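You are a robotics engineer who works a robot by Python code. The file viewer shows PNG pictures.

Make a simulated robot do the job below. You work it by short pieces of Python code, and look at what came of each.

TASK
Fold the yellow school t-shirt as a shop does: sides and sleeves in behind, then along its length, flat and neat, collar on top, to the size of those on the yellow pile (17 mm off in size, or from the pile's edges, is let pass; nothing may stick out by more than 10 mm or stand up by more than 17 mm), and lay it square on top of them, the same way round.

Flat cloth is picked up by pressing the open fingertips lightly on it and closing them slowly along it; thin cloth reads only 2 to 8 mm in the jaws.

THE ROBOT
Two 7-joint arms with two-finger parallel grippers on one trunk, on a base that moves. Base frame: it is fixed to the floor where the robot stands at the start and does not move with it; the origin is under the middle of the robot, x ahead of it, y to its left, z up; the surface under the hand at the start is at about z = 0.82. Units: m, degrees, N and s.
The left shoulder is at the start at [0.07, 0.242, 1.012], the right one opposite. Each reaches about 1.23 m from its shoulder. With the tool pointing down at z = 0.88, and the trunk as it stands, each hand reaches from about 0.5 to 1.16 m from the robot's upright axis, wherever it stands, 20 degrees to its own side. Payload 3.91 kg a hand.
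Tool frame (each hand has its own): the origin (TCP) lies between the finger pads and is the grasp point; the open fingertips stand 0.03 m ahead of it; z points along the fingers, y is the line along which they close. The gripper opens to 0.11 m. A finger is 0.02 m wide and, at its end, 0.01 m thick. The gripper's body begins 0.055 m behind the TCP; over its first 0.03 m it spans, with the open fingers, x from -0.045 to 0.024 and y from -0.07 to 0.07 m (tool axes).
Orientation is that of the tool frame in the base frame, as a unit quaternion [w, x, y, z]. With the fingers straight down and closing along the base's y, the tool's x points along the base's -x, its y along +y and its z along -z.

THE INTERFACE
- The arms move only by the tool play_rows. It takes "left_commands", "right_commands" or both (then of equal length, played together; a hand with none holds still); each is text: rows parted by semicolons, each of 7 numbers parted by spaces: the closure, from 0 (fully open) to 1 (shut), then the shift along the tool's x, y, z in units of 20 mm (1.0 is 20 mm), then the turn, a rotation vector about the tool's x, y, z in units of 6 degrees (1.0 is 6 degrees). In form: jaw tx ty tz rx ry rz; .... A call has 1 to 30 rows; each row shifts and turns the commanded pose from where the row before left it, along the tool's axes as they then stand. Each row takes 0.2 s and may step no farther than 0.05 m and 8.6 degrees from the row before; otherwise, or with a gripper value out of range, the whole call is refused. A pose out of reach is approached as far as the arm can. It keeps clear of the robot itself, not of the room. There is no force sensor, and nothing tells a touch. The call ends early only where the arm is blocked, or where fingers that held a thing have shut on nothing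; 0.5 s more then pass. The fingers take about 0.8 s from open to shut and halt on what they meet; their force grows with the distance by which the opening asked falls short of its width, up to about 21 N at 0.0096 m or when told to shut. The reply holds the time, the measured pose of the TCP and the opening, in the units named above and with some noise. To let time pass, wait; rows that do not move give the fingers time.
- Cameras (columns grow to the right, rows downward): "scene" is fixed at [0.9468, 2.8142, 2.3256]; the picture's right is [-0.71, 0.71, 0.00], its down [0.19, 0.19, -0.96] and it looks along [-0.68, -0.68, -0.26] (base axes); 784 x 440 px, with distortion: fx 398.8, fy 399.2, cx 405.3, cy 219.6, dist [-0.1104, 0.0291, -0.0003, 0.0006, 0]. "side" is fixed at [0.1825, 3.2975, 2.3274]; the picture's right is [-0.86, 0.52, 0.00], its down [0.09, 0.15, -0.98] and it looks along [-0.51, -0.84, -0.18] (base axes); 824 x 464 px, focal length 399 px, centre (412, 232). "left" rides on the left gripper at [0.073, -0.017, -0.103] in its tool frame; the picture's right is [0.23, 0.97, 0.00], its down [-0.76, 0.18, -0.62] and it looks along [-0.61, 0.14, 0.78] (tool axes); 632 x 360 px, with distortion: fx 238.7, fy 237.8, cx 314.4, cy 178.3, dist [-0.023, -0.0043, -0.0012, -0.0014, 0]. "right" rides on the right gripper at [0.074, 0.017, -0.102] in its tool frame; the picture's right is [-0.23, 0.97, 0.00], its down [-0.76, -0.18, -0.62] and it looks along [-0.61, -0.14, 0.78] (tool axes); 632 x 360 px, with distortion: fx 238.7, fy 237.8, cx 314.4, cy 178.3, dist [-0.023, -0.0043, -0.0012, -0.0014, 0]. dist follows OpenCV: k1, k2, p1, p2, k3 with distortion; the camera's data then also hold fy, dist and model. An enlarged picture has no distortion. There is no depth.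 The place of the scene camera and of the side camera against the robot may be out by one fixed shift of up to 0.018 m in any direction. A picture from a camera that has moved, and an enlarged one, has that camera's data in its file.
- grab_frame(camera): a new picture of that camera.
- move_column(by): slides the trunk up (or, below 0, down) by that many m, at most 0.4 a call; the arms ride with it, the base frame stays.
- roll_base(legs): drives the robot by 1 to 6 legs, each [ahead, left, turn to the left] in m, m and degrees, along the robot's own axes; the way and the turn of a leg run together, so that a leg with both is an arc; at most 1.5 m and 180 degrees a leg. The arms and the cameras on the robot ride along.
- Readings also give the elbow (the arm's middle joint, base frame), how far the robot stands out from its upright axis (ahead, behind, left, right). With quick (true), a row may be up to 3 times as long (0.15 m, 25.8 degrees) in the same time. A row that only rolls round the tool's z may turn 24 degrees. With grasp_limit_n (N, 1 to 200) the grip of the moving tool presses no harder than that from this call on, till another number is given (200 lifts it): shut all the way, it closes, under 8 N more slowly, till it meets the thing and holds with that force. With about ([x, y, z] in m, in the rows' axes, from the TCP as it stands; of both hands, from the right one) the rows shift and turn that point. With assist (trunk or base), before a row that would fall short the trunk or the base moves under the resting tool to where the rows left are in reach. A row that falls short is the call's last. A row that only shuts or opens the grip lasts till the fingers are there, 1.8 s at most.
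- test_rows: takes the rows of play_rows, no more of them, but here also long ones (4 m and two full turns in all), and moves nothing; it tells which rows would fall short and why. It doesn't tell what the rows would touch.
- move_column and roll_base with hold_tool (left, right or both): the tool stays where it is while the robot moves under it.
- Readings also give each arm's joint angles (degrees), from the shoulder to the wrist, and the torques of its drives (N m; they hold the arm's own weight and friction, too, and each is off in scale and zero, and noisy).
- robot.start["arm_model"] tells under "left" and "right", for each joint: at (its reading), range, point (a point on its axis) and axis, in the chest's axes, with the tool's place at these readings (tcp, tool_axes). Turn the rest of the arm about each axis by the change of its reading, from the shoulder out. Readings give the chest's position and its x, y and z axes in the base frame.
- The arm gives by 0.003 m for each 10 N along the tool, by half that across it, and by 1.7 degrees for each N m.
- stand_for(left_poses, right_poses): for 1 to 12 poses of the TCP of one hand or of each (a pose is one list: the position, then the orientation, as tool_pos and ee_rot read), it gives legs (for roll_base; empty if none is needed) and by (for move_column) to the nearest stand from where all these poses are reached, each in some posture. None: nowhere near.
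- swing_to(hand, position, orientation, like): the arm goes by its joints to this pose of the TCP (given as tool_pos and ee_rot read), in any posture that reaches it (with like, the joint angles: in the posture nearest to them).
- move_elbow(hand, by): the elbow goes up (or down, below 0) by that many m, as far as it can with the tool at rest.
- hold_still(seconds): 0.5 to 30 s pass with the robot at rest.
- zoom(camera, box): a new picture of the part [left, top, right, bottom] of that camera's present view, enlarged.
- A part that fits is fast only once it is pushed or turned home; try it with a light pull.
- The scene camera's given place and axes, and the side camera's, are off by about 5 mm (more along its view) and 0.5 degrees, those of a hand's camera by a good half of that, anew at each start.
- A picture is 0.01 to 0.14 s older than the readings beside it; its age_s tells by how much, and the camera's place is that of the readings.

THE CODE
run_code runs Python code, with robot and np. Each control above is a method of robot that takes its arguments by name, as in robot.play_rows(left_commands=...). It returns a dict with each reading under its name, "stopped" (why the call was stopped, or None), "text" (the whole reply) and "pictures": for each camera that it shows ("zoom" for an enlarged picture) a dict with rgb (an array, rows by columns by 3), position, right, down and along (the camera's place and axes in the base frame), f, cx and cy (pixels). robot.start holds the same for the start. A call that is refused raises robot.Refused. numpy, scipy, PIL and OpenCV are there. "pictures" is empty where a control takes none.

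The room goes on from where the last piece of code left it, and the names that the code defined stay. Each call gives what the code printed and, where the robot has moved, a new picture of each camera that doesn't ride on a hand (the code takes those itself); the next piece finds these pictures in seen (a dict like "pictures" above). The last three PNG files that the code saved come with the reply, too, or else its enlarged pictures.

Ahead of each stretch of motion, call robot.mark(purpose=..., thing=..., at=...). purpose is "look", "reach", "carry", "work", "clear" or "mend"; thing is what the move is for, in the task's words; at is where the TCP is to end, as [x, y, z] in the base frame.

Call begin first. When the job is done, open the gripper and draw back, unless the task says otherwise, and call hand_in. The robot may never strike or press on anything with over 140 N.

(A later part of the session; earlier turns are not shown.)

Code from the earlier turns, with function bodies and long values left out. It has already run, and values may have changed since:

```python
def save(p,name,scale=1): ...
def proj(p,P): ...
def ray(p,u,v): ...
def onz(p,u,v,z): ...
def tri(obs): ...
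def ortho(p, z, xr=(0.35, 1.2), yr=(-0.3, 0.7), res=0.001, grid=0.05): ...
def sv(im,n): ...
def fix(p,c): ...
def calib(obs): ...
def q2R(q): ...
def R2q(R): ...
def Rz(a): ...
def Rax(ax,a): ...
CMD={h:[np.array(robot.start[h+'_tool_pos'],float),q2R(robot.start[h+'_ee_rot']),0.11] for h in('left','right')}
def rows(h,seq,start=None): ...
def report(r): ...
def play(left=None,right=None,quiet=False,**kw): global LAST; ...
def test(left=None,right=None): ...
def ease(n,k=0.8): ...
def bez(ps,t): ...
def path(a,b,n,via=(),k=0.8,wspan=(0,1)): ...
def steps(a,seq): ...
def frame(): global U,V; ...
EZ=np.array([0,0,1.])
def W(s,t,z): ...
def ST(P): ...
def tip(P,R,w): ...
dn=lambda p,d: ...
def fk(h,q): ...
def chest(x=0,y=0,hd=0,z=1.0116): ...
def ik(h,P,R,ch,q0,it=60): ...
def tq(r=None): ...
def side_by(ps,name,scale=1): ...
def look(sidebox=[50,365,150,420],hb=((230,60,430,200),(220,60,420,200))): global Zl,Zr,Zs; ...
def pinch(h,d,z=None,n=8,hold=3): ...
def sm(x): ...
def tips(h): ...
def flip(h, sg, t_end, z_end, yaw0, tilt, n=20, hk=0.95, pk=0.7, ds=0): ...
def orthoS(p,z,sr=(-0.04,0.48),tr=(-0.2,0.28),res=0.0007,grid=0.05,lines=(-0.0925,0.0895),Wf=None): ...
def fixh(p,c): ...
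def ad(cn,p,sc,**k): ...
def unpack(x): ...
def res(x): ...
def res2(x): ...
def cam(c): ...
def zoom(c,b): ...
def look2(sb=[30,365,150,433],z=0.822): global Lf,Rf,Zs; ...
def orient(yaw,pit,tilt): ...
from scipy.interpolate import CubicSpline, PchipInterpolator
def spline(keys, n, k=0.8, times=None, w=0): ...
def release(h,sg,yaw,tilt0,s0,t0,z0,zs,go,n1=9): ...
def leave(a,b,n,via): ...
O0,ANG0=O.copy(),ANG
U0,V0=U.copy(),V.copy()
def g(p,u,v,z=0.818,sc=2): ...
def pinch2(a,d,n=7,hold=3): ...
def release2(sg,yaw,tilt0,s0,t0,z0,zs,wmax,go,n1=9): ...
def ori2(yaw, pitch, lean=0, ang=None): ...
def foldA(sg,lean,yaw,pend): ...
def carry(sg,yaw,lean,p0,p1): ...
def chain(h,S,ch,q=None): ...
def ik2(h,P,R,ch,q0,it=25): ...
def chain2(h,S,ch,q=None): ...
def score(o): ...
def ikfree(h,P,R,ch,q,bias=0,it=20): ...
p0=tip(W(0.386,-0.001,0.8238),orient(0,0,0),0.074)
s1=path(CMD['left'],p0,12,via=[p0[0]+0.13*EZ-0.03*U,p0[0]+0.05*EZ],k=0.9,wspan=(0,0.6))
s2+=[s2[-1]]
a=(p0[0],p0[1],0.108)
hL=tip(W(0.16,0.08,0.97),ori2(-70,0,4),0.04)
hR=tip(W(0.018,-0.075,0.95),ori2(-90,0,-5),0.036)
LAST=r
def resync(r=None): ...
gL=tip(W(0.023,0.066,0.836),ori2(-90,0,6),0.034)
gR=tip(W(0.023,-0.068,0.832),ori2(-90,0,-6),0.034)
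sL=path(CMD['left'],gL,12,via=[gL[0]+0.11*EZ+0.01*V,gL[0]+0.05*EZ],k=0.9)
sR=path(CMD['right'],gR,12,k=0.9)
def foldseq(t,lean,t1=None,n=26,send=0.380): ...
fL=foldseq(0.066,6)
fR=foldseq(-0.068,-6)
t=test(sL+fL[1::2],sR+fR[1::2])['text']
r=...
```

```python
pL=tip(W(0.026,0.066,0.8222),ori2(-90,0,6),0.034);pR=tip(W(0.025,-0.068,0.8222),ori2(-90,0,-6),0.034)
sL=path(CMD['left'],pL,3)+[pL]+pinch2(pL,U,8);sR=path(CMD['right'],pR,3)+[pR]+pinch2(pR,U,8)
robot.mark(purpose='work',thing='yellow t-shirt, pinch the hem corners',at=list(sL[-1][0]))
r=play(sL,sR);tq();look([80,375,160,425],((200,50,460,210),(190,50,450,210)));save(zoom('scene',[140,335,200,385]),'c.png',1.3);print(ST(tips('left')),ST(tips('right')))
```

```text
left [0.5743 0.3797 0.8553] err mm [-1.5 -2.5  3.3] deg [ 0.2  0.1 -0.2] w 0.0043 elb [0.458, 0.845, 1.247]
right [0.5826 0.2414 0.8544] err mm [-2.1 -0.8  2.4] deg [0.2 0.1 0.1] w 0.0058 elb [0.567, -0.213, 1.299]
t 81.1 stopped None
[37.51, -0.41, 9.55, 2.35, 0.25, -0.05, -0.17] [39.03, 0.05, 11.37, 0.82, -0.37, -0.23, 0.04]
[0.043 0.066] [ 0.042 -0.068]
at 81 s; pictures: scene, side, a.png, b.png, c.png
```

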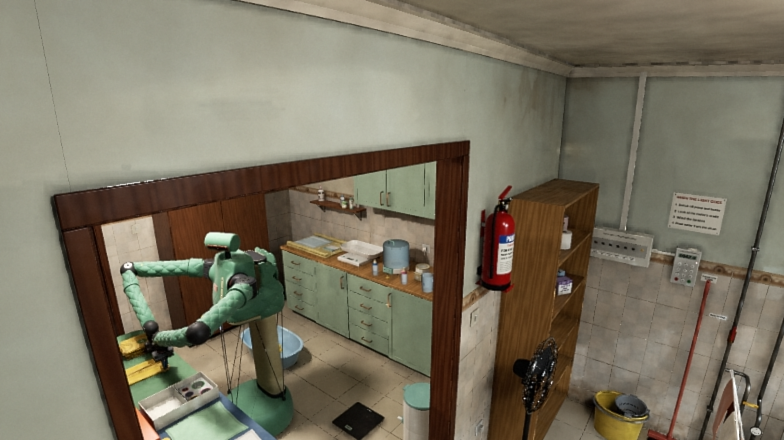

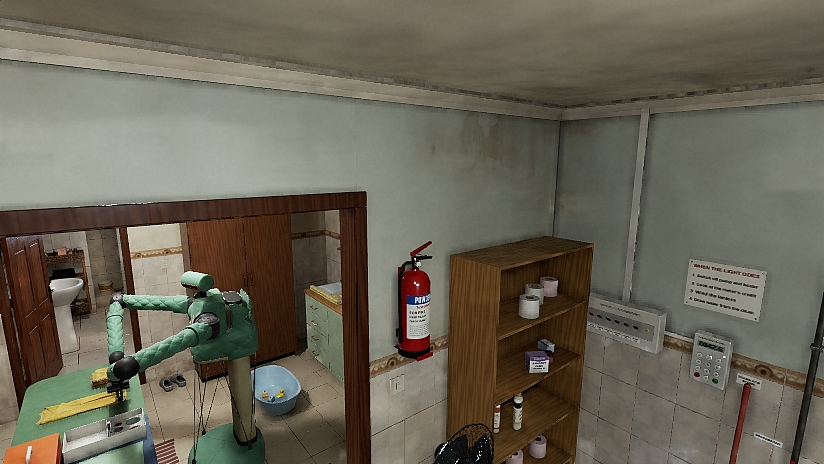

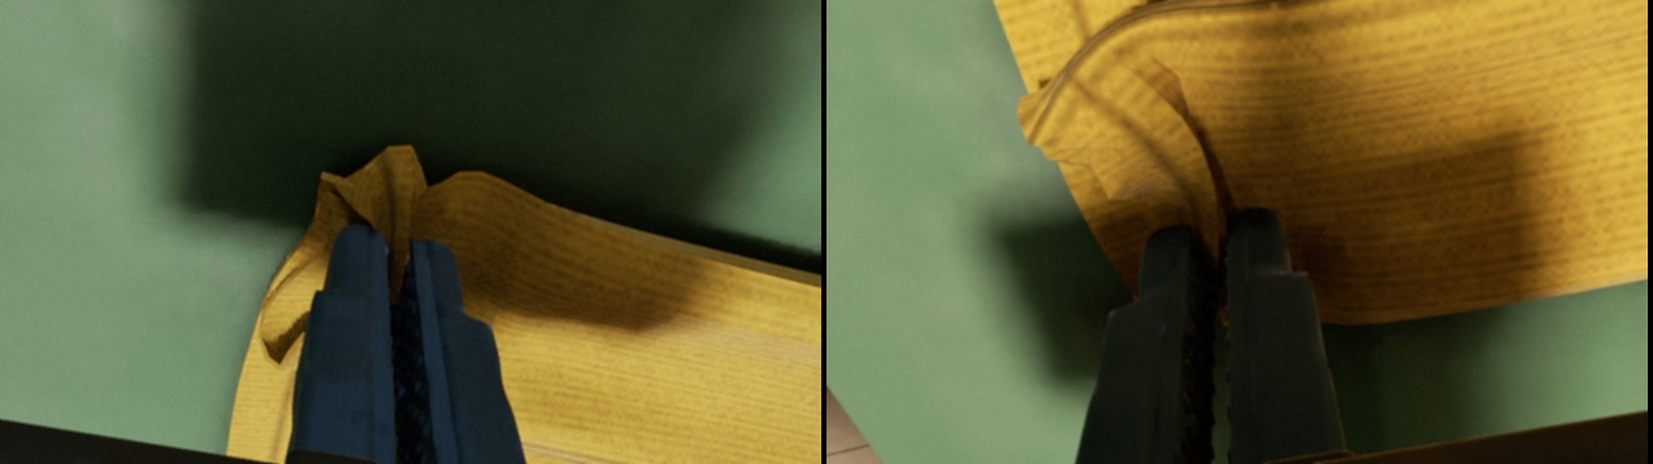

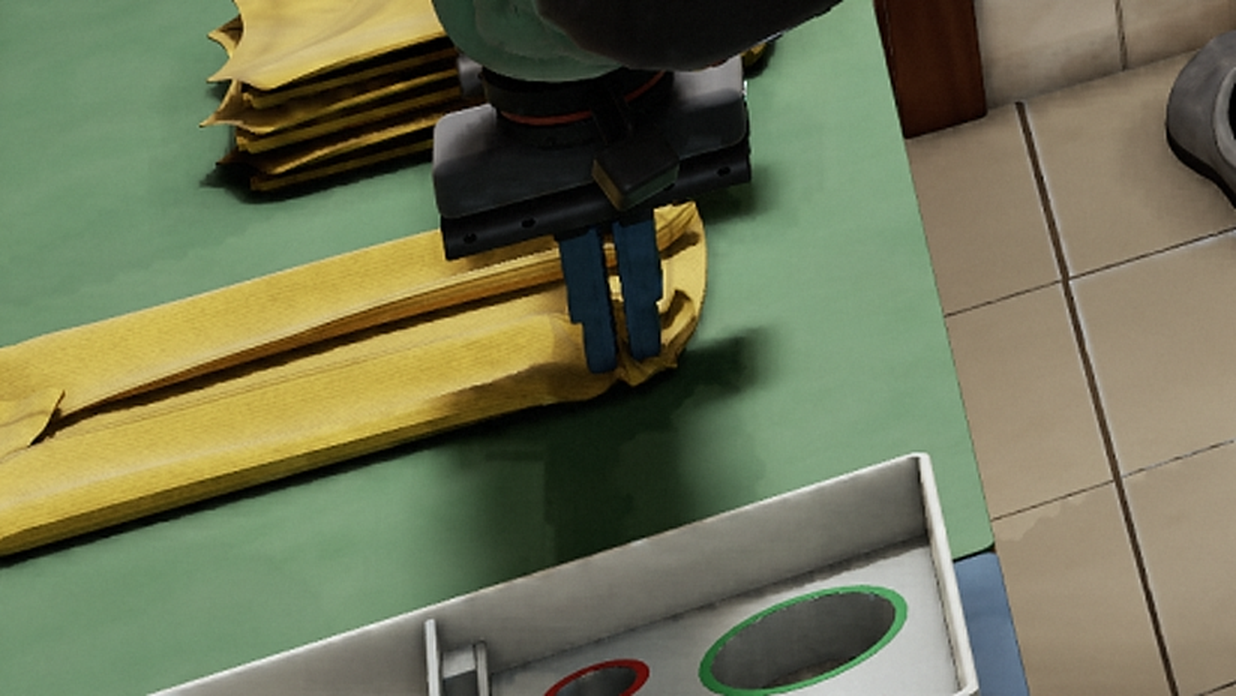

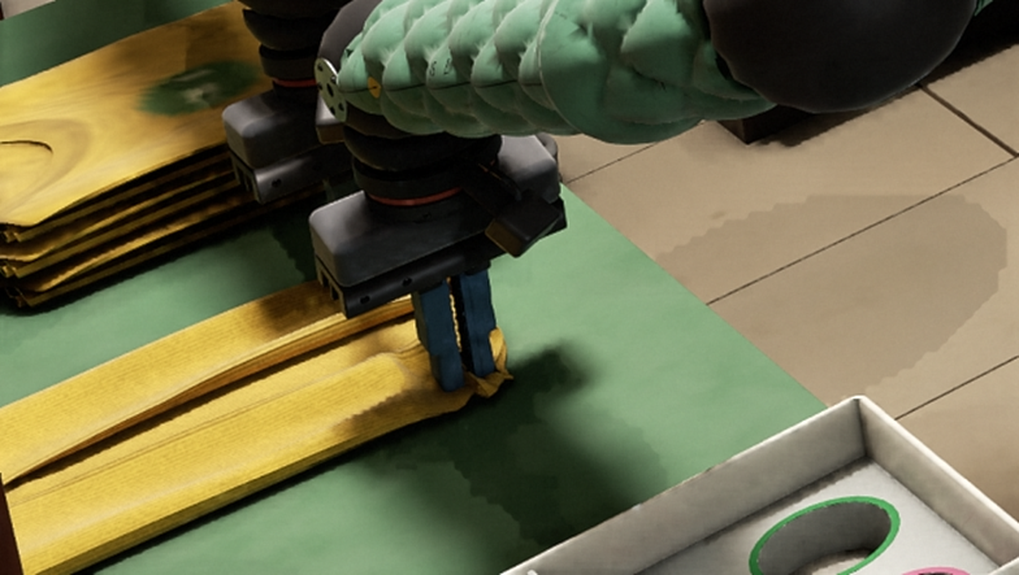

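```python
def foldseq(t,lean,t1,s0,n=26,send=0.378):
    K=np.array([(s0,0.8225,0),(0.056,0.885,0),(0.107,0.945,0),(0.195,0.968,-10),(0.30,0.925,-25),(send,0.852,-32)]);f=CubicSpline(np.linspace(0,1,6),K,bc_type='natural')
    return [tip(W(f(x)[0],t+(t1-t)*x,f(x)[1]),ori2(-90,f(x)[2],lean),0) for x in ease(n,0.8)]
fL=foldseq(0.066,6,0.068,0.043);fR=foldseq(-0.068,-6,-0.066,0.042)
robot.mark(purpose='work',thing='yellow t-shirt, fold along its length',at=list(fL[-1][0]))
r=play(fL[:14],fR[:14]);look([40,355,160,425],((100,0,560,300),(100,0,560,300)));save(zoom('scene',[120,325,200,395]),'c.png',1.3)
```

```text
left [0.7081 0.3912 0.9977] err mm [-0.8 -1.5 -0.4] deg [ 0.1 -0.   0.1] w 0.004 elb [0.466, 0.828, 1.313]
right [0.7181 0.2522 0.9973] err mm [-0.7 -0.6 -0.8] deg [0.1 0.  0.1] w 0.0034 elb [0.559, -0.209, 1.356]
t 85.1 stopped None
at 85 s; pictures: scene, side, a.png, b.png, c.png
```

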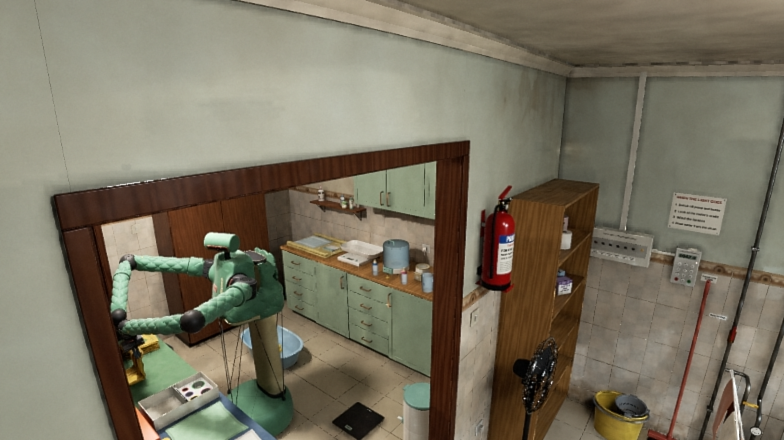

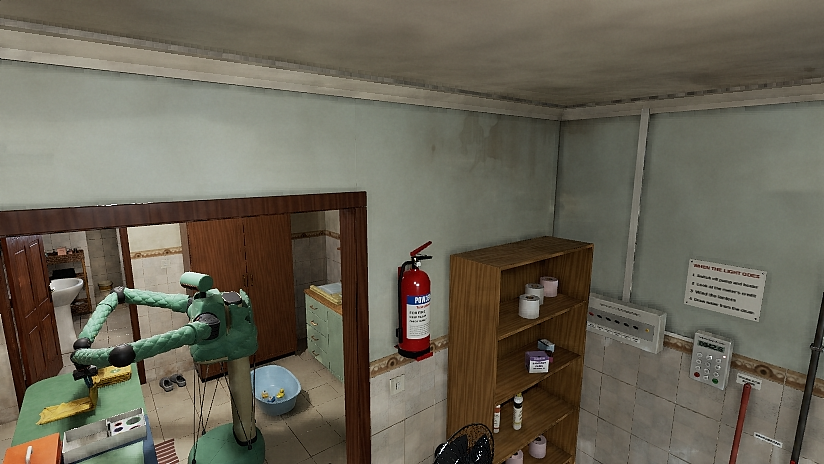

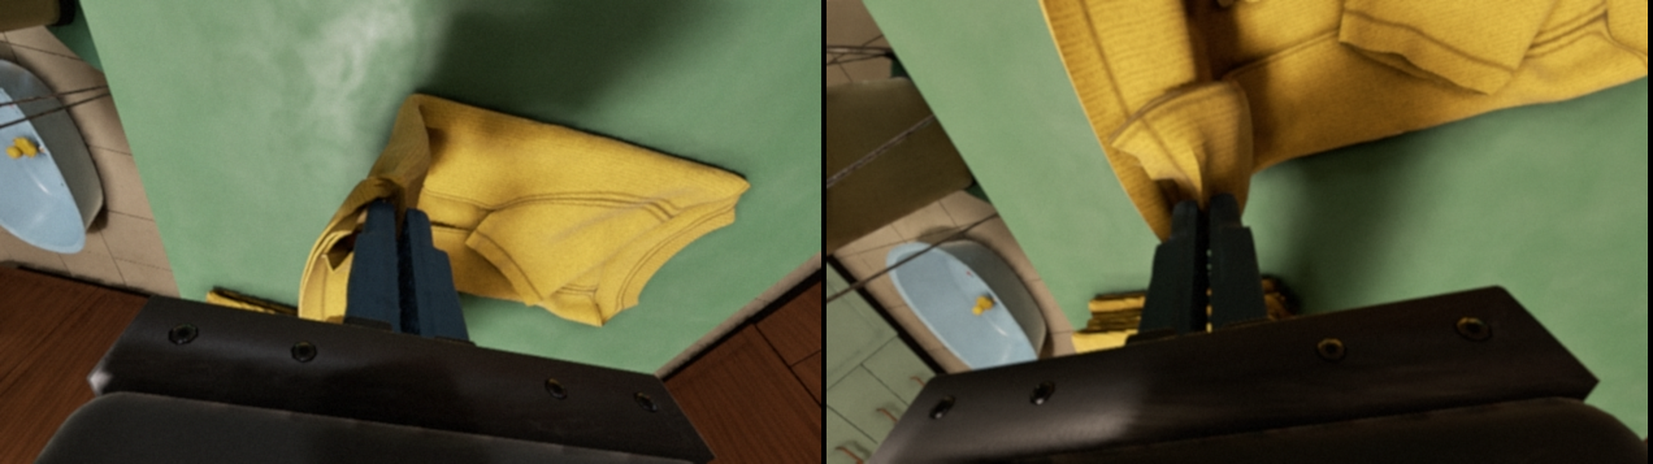

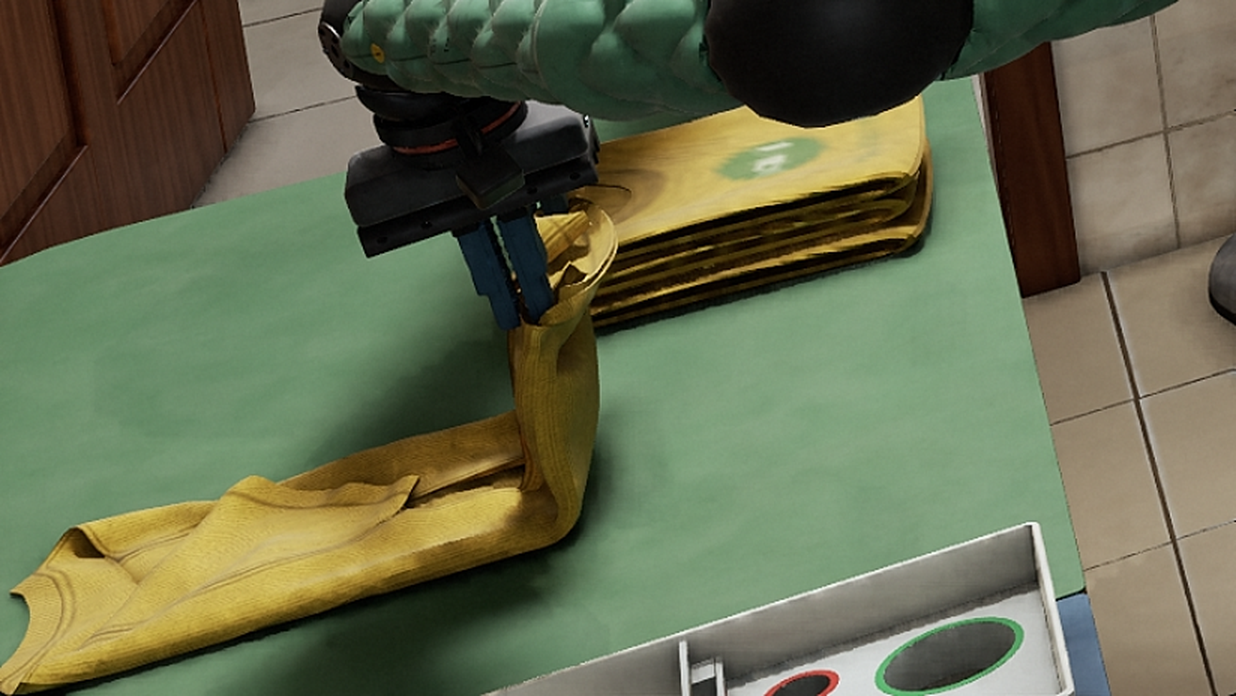

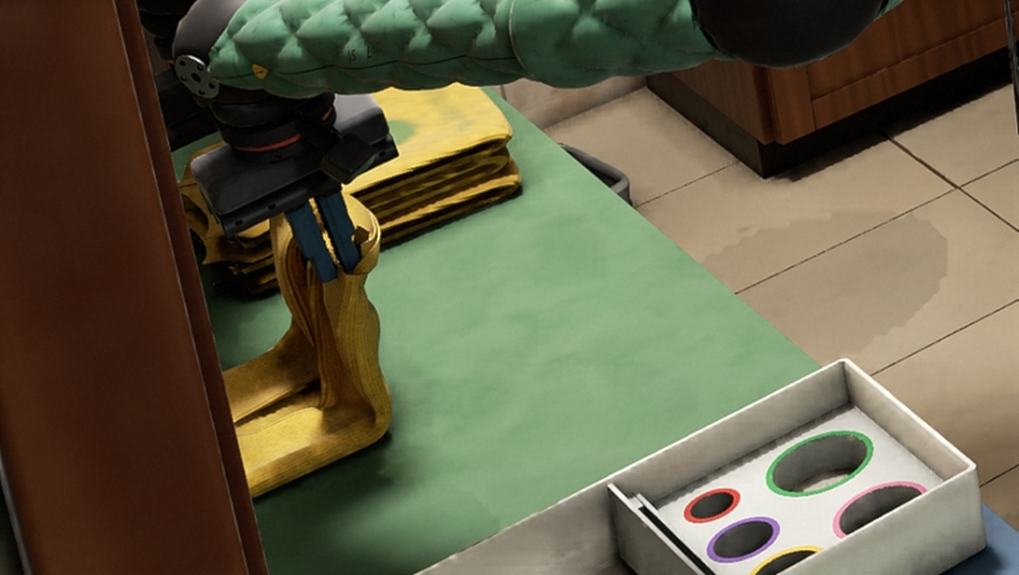

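```python
def seq_sz(K,t0,t1,lean,n,k=0.8,yaw=-90):
    K=np.array(K,float);f=CubicSpline(np.linspace(0,1,len(K)),K,bc_type='natural')
    return [tip(W(f(x)[0],t0+(t1-t0)*x,f(x)[1]),ori2(yaw,f(x)[2],lean),f(x)[3] if K.shape[1]>3 else 0) for x in ease(n,k)]
P=tips('left');s0=ST(P)[0];pit=np.degrees(np.arctan2(CMD['left'][1].apply([0,0,1])@U,-CMD['left'][1].apply([0,0,1])[2]));print(s0,P[2],pit)
K=[(s0,P[2],pit),(0.258,0.958,-19),(0.328,0.915,-28),(0.378,0.850,-32)]
fL=seq_sz(K,0.067,0.068,6,15);fR=seq_sz(K,-0.067,-0.066,-6,15);print(steps(CMD['left'],fL))
r=play(fL,fR);kw=dict(sr=(0.15,0.50),tr=(-0.15,0.15),res=0.0005,lines=(-0.091,0.091));look2([30,375,110,430],z=0.826)
```

```text
0.17288315916590516 0.968464837085245 -6.9251391504333455
(np.float64(0.0255), np.float64(3.04))
left [0.9255 0.4083 0.8749] err mm [-0.1 -0.7 -0.4] deg [-0.3 -0.1  0. ] w 0.0039 elb [0.565, 0.622, 1.182]
right [0.9355 0.2688 0.8754] err mm [-0.  -0.3  0.1] deg [ 0.   0.  -0.1] w 0.0034 elb [0.619, -0.001, 1.197]
t 88.6 stopped None
at 89 s; pictures: scene, side, a.png, b.png, c.png
```

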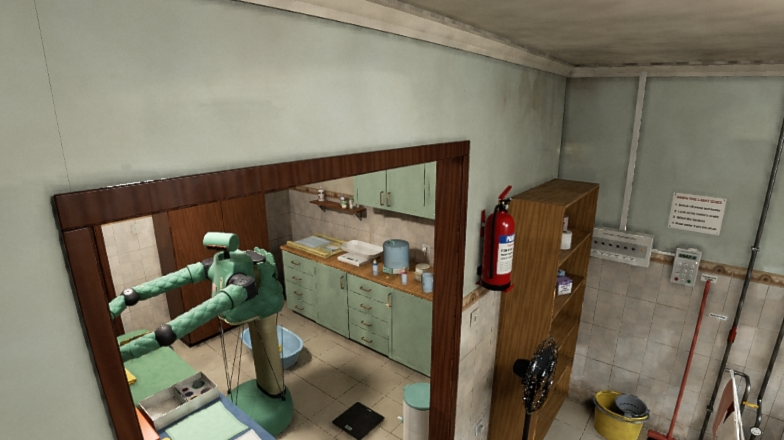

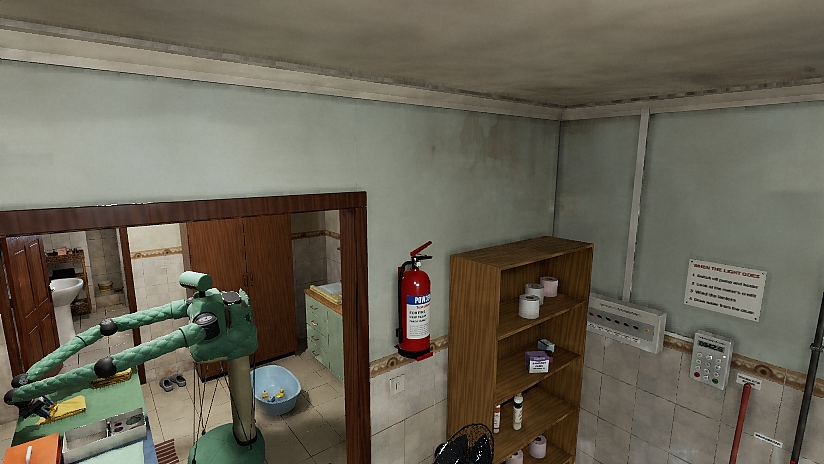

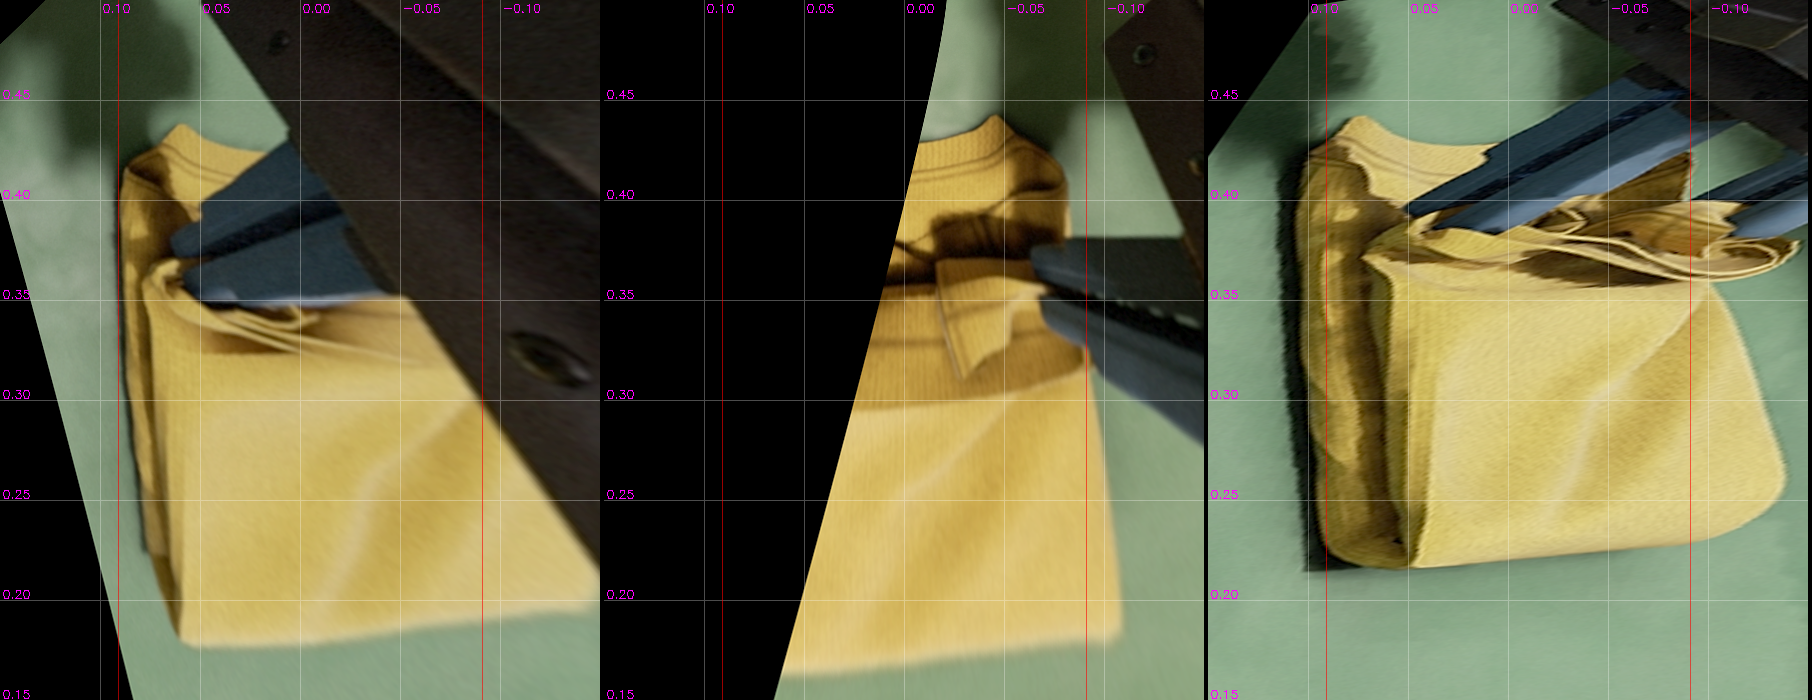

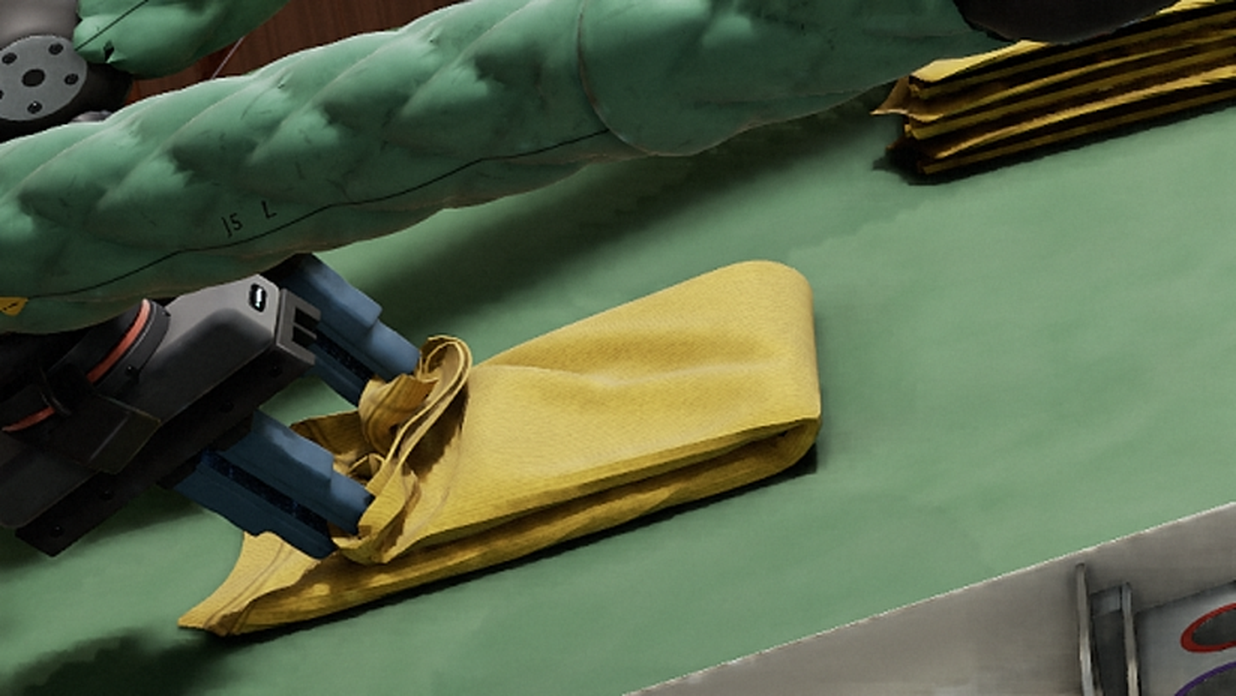

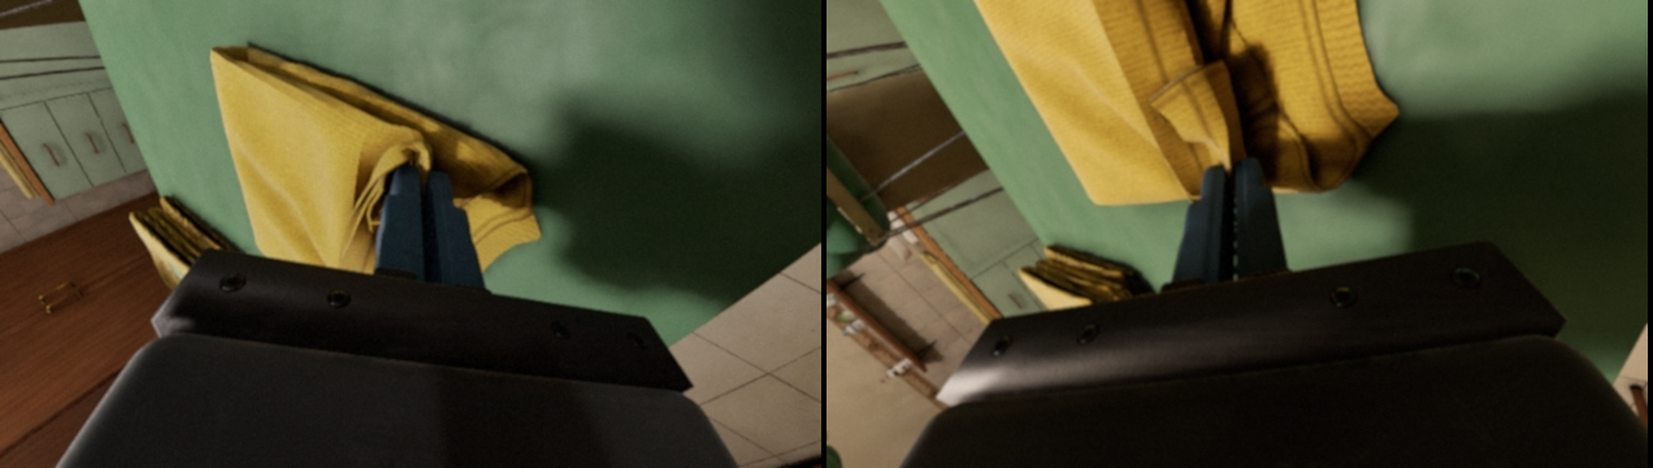

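```python
def relA(s0,t,lean,send,n1=10):
    out=path(tip(W(0.378,t,0.850),ori2(-90,-32,lean),0),tip(W(s0,t,0.846),ori2(-90,-32,lean),0),3,k=0.5)
    for i in range(1,n1+1):
        w=0.005+0.019*sm(i/3.5);p=-32+24*sm(i/9);a=0.0095*sm(i/3.5)+(send-s0-0.0095)*np.clip((i-2)/(n1-2),0,1)
        out.append(tip(W(s0+a,t,0.846+0.003*np.sin(np.pi*min(i/8,1))),ori2(-90,p,lean),w))
    return out
rl=relA(0.389,0.068,6,0.450);rr=relA(0.380,-0.066,-6,0.447)
hL=tip(W(0.36,0.085,0.97),ori2(-90,0,6),0.06);hR=tip(W(0.36,-0.11,0.98),ori2(-90,0,-6),0.05)
sL=rl+leave(rl[-1],hL,8,[rl[-1][0]+0.01*U+0.06*EZ]);sR=rr+leave(rr[-1],hR,8,[rr[-1][0]+0.01*U+0.06*EZ])
print(steps(CMD['left'],sL),steps(CMD['right'],sR))
t=test(sL,sR)['text'];print(t)
if t.startswith('every'):
    robot.mark(purpose='clear',thing='yellow t-shirt, let go of the hem',at=list(hL[0]))
    r=play(sL,sR);look2([30,375,110,430],z=0.826)
```

```text
(np.float64(0.0269), np.float64(3.98)) (np.float64(0.029), np.float64(3.98))
every row is in reach
left [0.8898 0.4226 1.0008] err mm [-0.9 -0.9  1. ] deg [-0.1  0.1  0.1] w 0.0606 elb [0.508, 0.764, 1.314]
right [0.9033 0.2215 1.0109] err mm [-1.6 -1.3  1.1] deg [0.1 0.4 0.1] w 0.0496 elb [0.578, -0.165, 1.349]
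t 94.3 stopped None
at 94 s; pictures: scene, side, a.png, b.png, c.png
```

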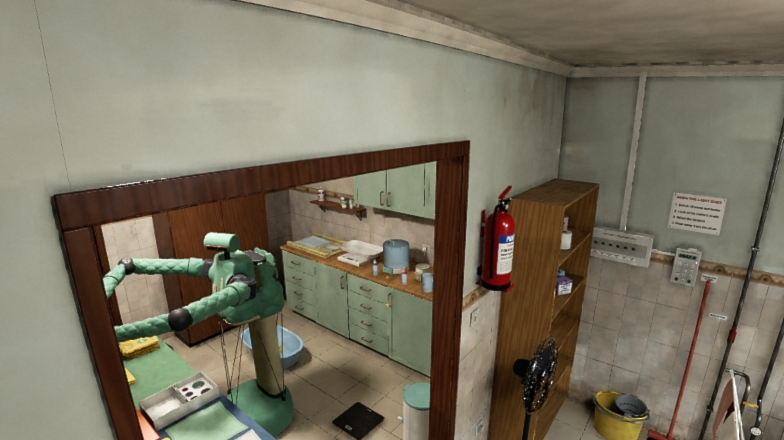

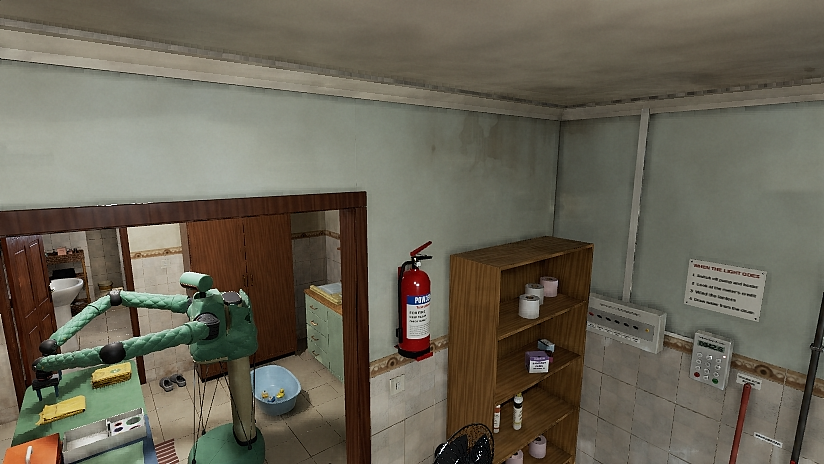

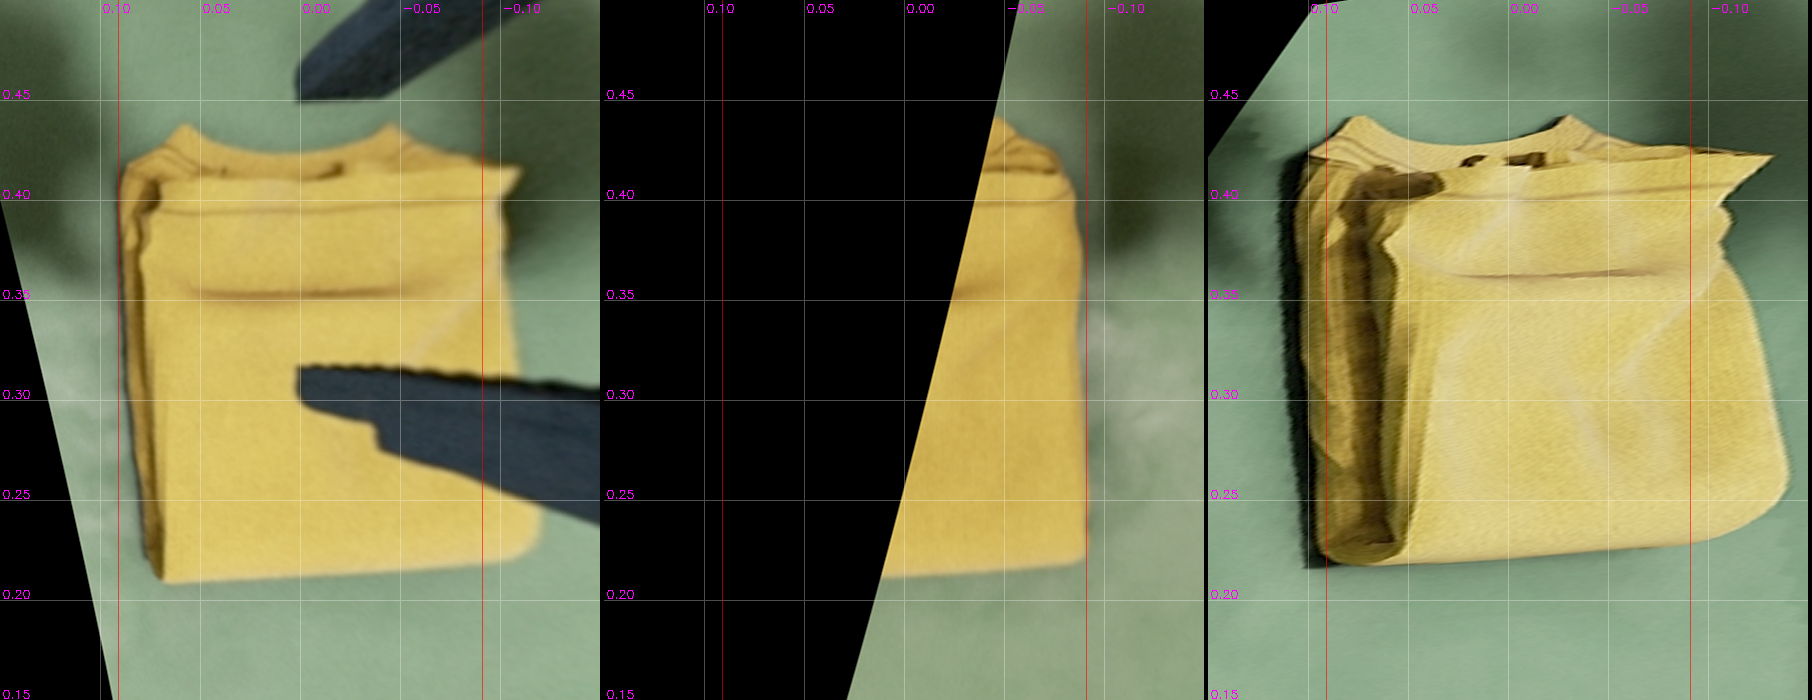

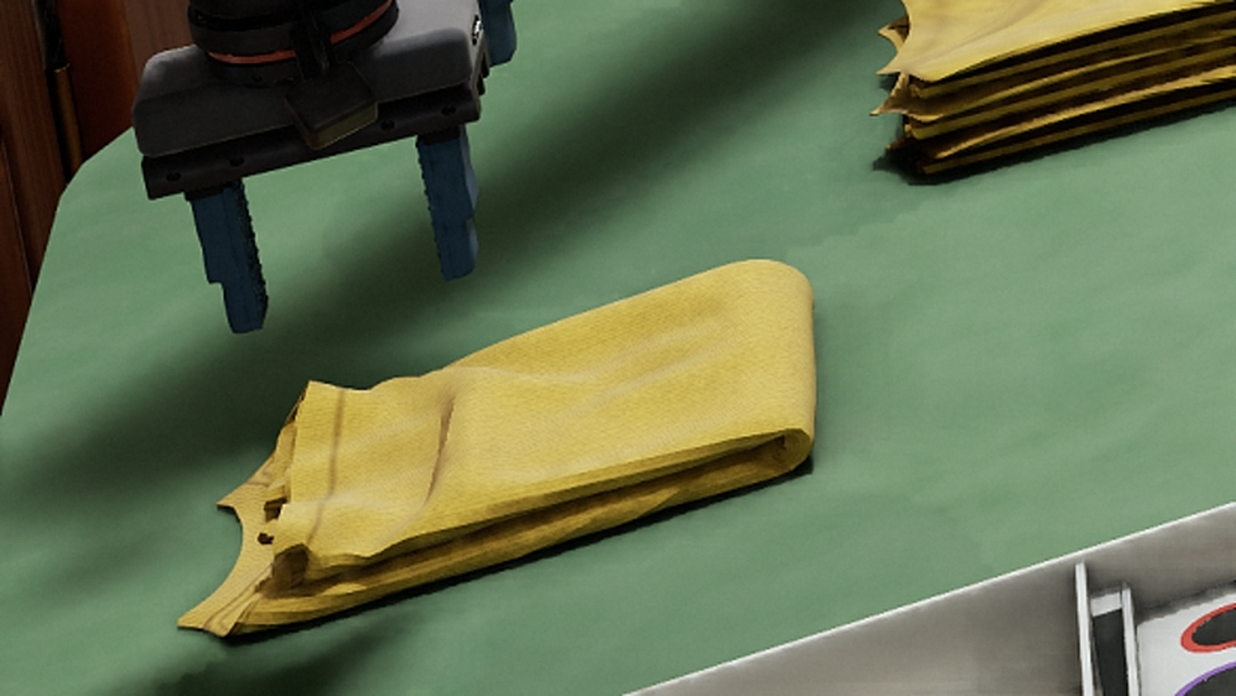

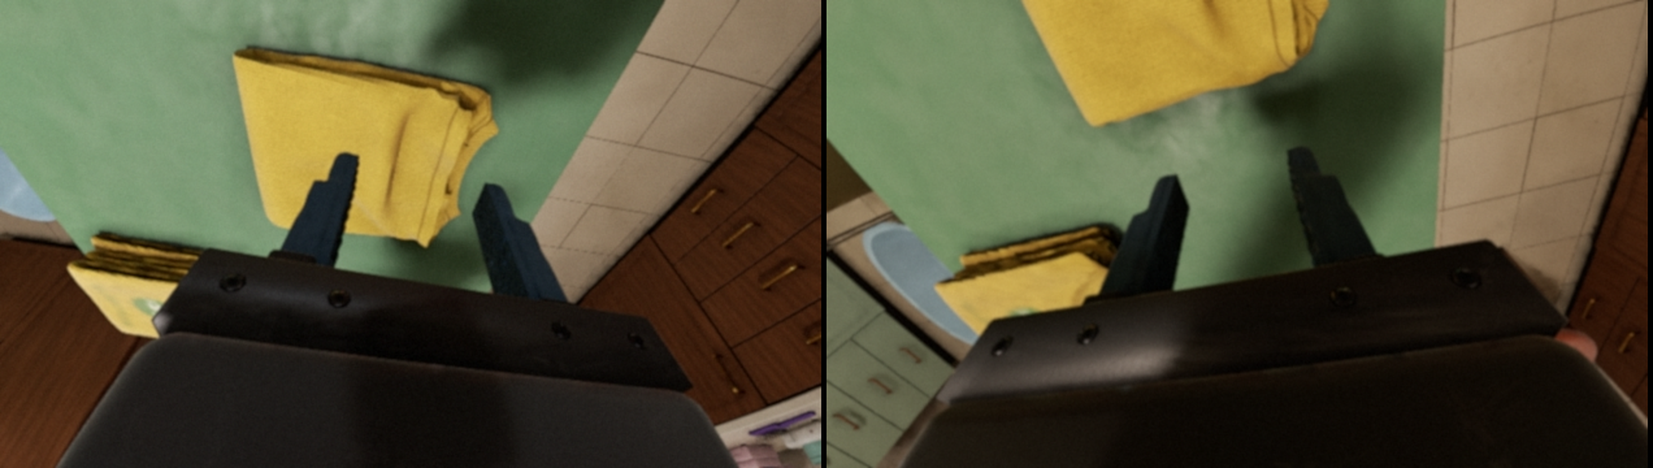

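```python
Zb=zoom('left',[165,25,405,200]);Zc=zoom('right',[135,0,400,110]);Zd=zoom('side',[35,390,95,428])
save(Zb,'a.png',2);save(Zc,'b.png',2);save(Zd,'c.png',1.5)
```

```text
at 94 s; pictures: a.png, b.png, c.png
```

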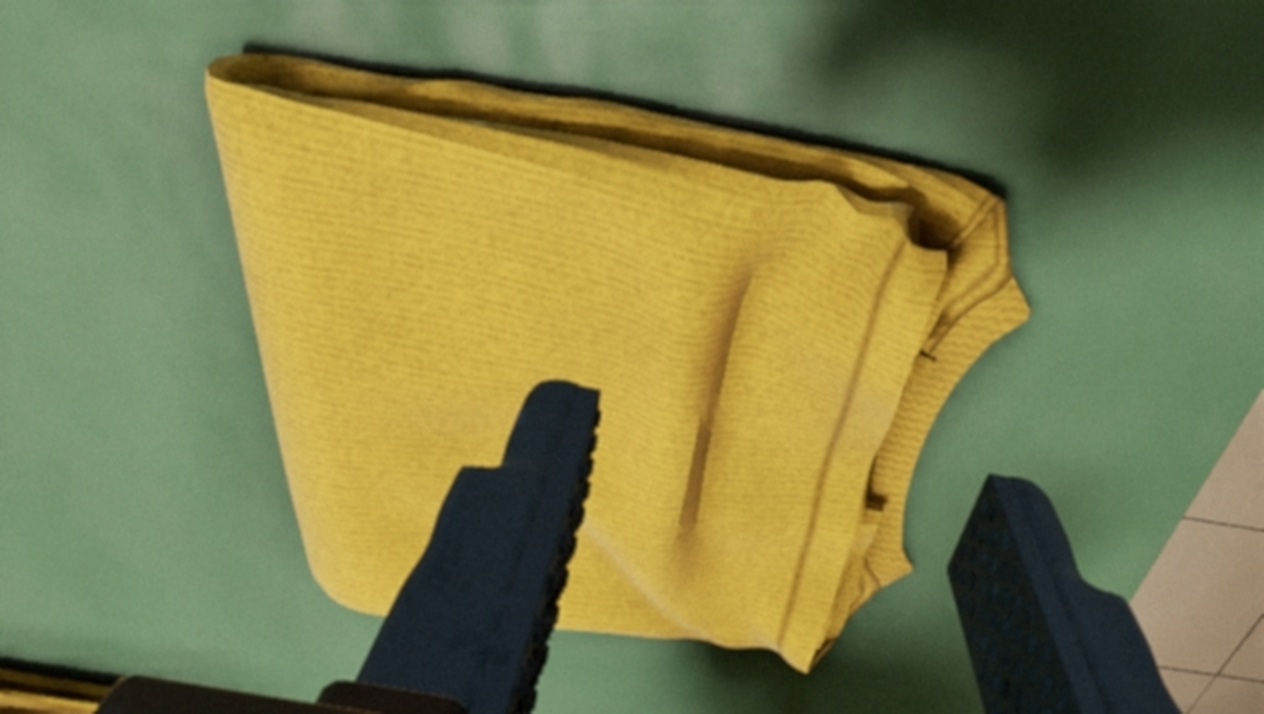

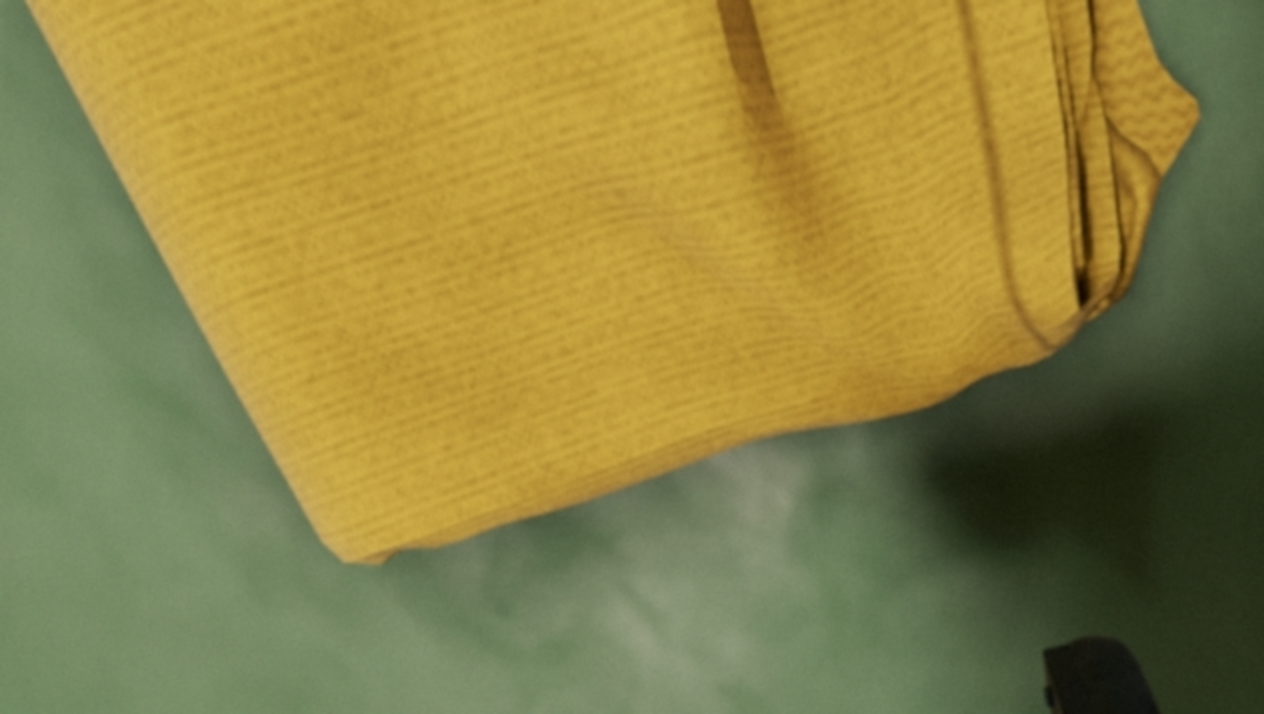

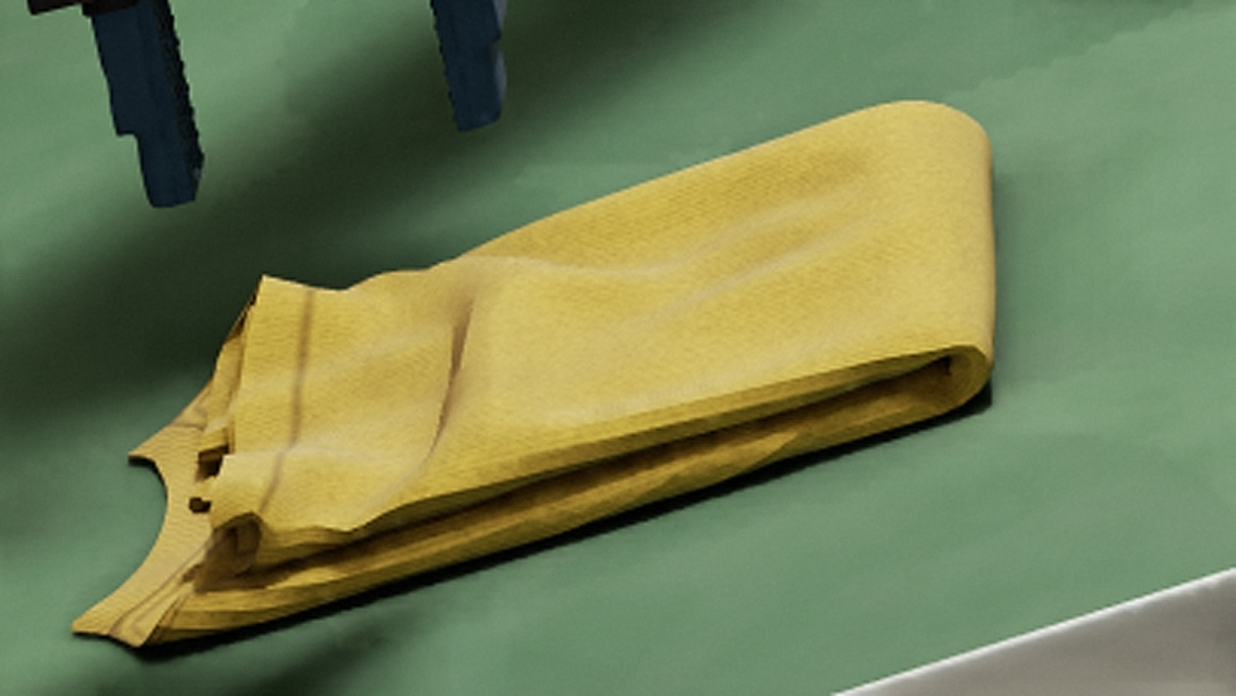

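```python
def T(name,*o):
    X,e=tri([(p,(u+.5)/sc-.5,(v+.5)/sc-.5) for p,u,v,sc in o]);print(name,ST(X).round(4),round(X[2],4),e);return X
T('hemR',(Zb,807,672,2),(Zc,1080,305,2),(Zd,262,275,1.5))
T('colR',(Zb,912,572,2),(Zc,1198,108,2),(Zd,128,457,1.5))
T('colL',(Zb,1029,316,2),(Zd,72,630,1.5))
T('shL',(Zb,1003,198,2),(Zd,140,645,1.5))
T('hemL',(Zb,947,253,2),(Zd,222,525,1.5))
T('foldL',(Zb,206,76,2),(Zd,992,368,1.5))
T('foldLtop',(Zb,240,86,2),(Zd,950,347,1.5))
T('crease',(Zb,688,525,2),(Zc,770,95,2),(Zd,468,305,1.5))
T('foldR',(Zb,325,592,2),(Zc,335,555,2),(Zd,985,135,1.5))
T('foldRtop',(Zb,385,614,2),(Zd,915,100,1.5))
print([ST(g(Zc,u,v,.83)).round(3) for u,v in[(28,0),(200,325),(345,562),(560,510),(780,432),(930,405),(1050,355)]])
print('table edge',[ST(O0+(-0.0585)*U0+t*V0).round(3) for t in(-0.1,0,0.1)])
```

```text
hemR [ 0.4089 -0.0745] 0.8564 [0.0023, 0.0009, 0.0039]
colR [ 0.4426 -0.0473] 0.8203 [0.0027, 0.0012, 0.0051]
colL [0.4449 0.0515] 0.8115 [0.0009, 0.0024]
shL [0.4219 0.0845] 0.8169 [0.0016, 0.0045]
hemL [0.4033 0.0774] 0.8465 [0.0004, 0.0011]
foldL [0.2128 0.0698] 0.8278 [0.0022, 0.0061]
foldLtop [0.2245 0.0728] 0.8385 [0.001, 0.0029]
crease [ 0.3555 -0.0261] 0.8481 [0.0021, 0.0016, 0.0009]
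foldR [ 0.2304 -0.0883] 0.8416 [0.0054, 0.0024, 0.0115]
foldRtop [ 0.2499 -0.1071] 0.8373 [0.001, 0.0027]
[array([0.214, 0.026]), array([ 0.217, -0.034]), array([ 0.224, -0.09 ]), array([ 0.283, -0.091]), array([ 0.341, -0.086]), array([ 0.377, -0.088]), array([ 0.405, -0.084])]
table edge [array([-0.067, -0.099]), array([-0.073,  0.001]), array([-0.078,  0.101])]
at 94 s; pictures: none, as the robot has not moved
```

```python
c0=tip(W(0.325,-0.004,0.8325),ori2(0,0,0),0.11)
sL=path(CMD['left'],tip(W(0.325,-0.004,0.872),ori2(0,0,0),0.11),15,via=[W(0.33,0.01,0.99)],k=0.6,wspan=(0,0.7));sL+=path(sL[-1],c0,5,k=0.8)
pR=tip(W(0.0,-0.24,1.0),ori2(-90,0,-10),0.07)
sR=path(CMD['right'],pR,16,via=[W(0.25,-0.24,1.04)])
print(steps(CMD['left'],sL),steps(CMD['right'],sR))
def spin(K,n,k=0.8,z=0.8325):
    K=np.array(K,float);f=PchipInterpolator(np.linspace(0,1,len(K)),K)
    return [tip(W(f(x)[0],f(x)[1],z),ori2(f(x)[2],0,0),0.11) for x in ease(n,k)]
sp=spin([(0.325,-0.004,0),(0.21,0.02,-90),(0.09,0.02,-176.8),(-0.025,0.015,-176.8)],9,0)
t=test(sL+sp,sR)['text'];print(t)
if t.startswith('every'):
    robot.mark(purpose='reach',thing='folded yellow t-shirt',at=list(c0[0]))
    r=play(sL,sR);tq();look2([30,375,110,430],z=0.835)
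```

```text
(np.float64(0.0124), np.float64(8.06)) (np.float64(0.0359), np.float64(0.36))
every row is in reach
left [0.8611 0.3275 0.8639] err mm [-1.2 -1.7  1.4] deg [-0.1  0.1  0.1] w 0.11 elb [0.555, 0.666, 1.286]
right [0.5541 0.0645 1.0301] err mm [-1.  -1.1  0.6] deg [ 0.1  0.1 -0.1] w 0.0696 elb [0.381, -0.419, 1.36]
t 99.3 stopped None
[51.57, 0.25, 11.18, -3.83, 0.55, -0.06, -0.11] [29.01, -11.05, 14.56, -1.35, 0.03, -0.26, 0.18]
at 99 s; pictures: scene, side, a.png, b.png, c.png
```

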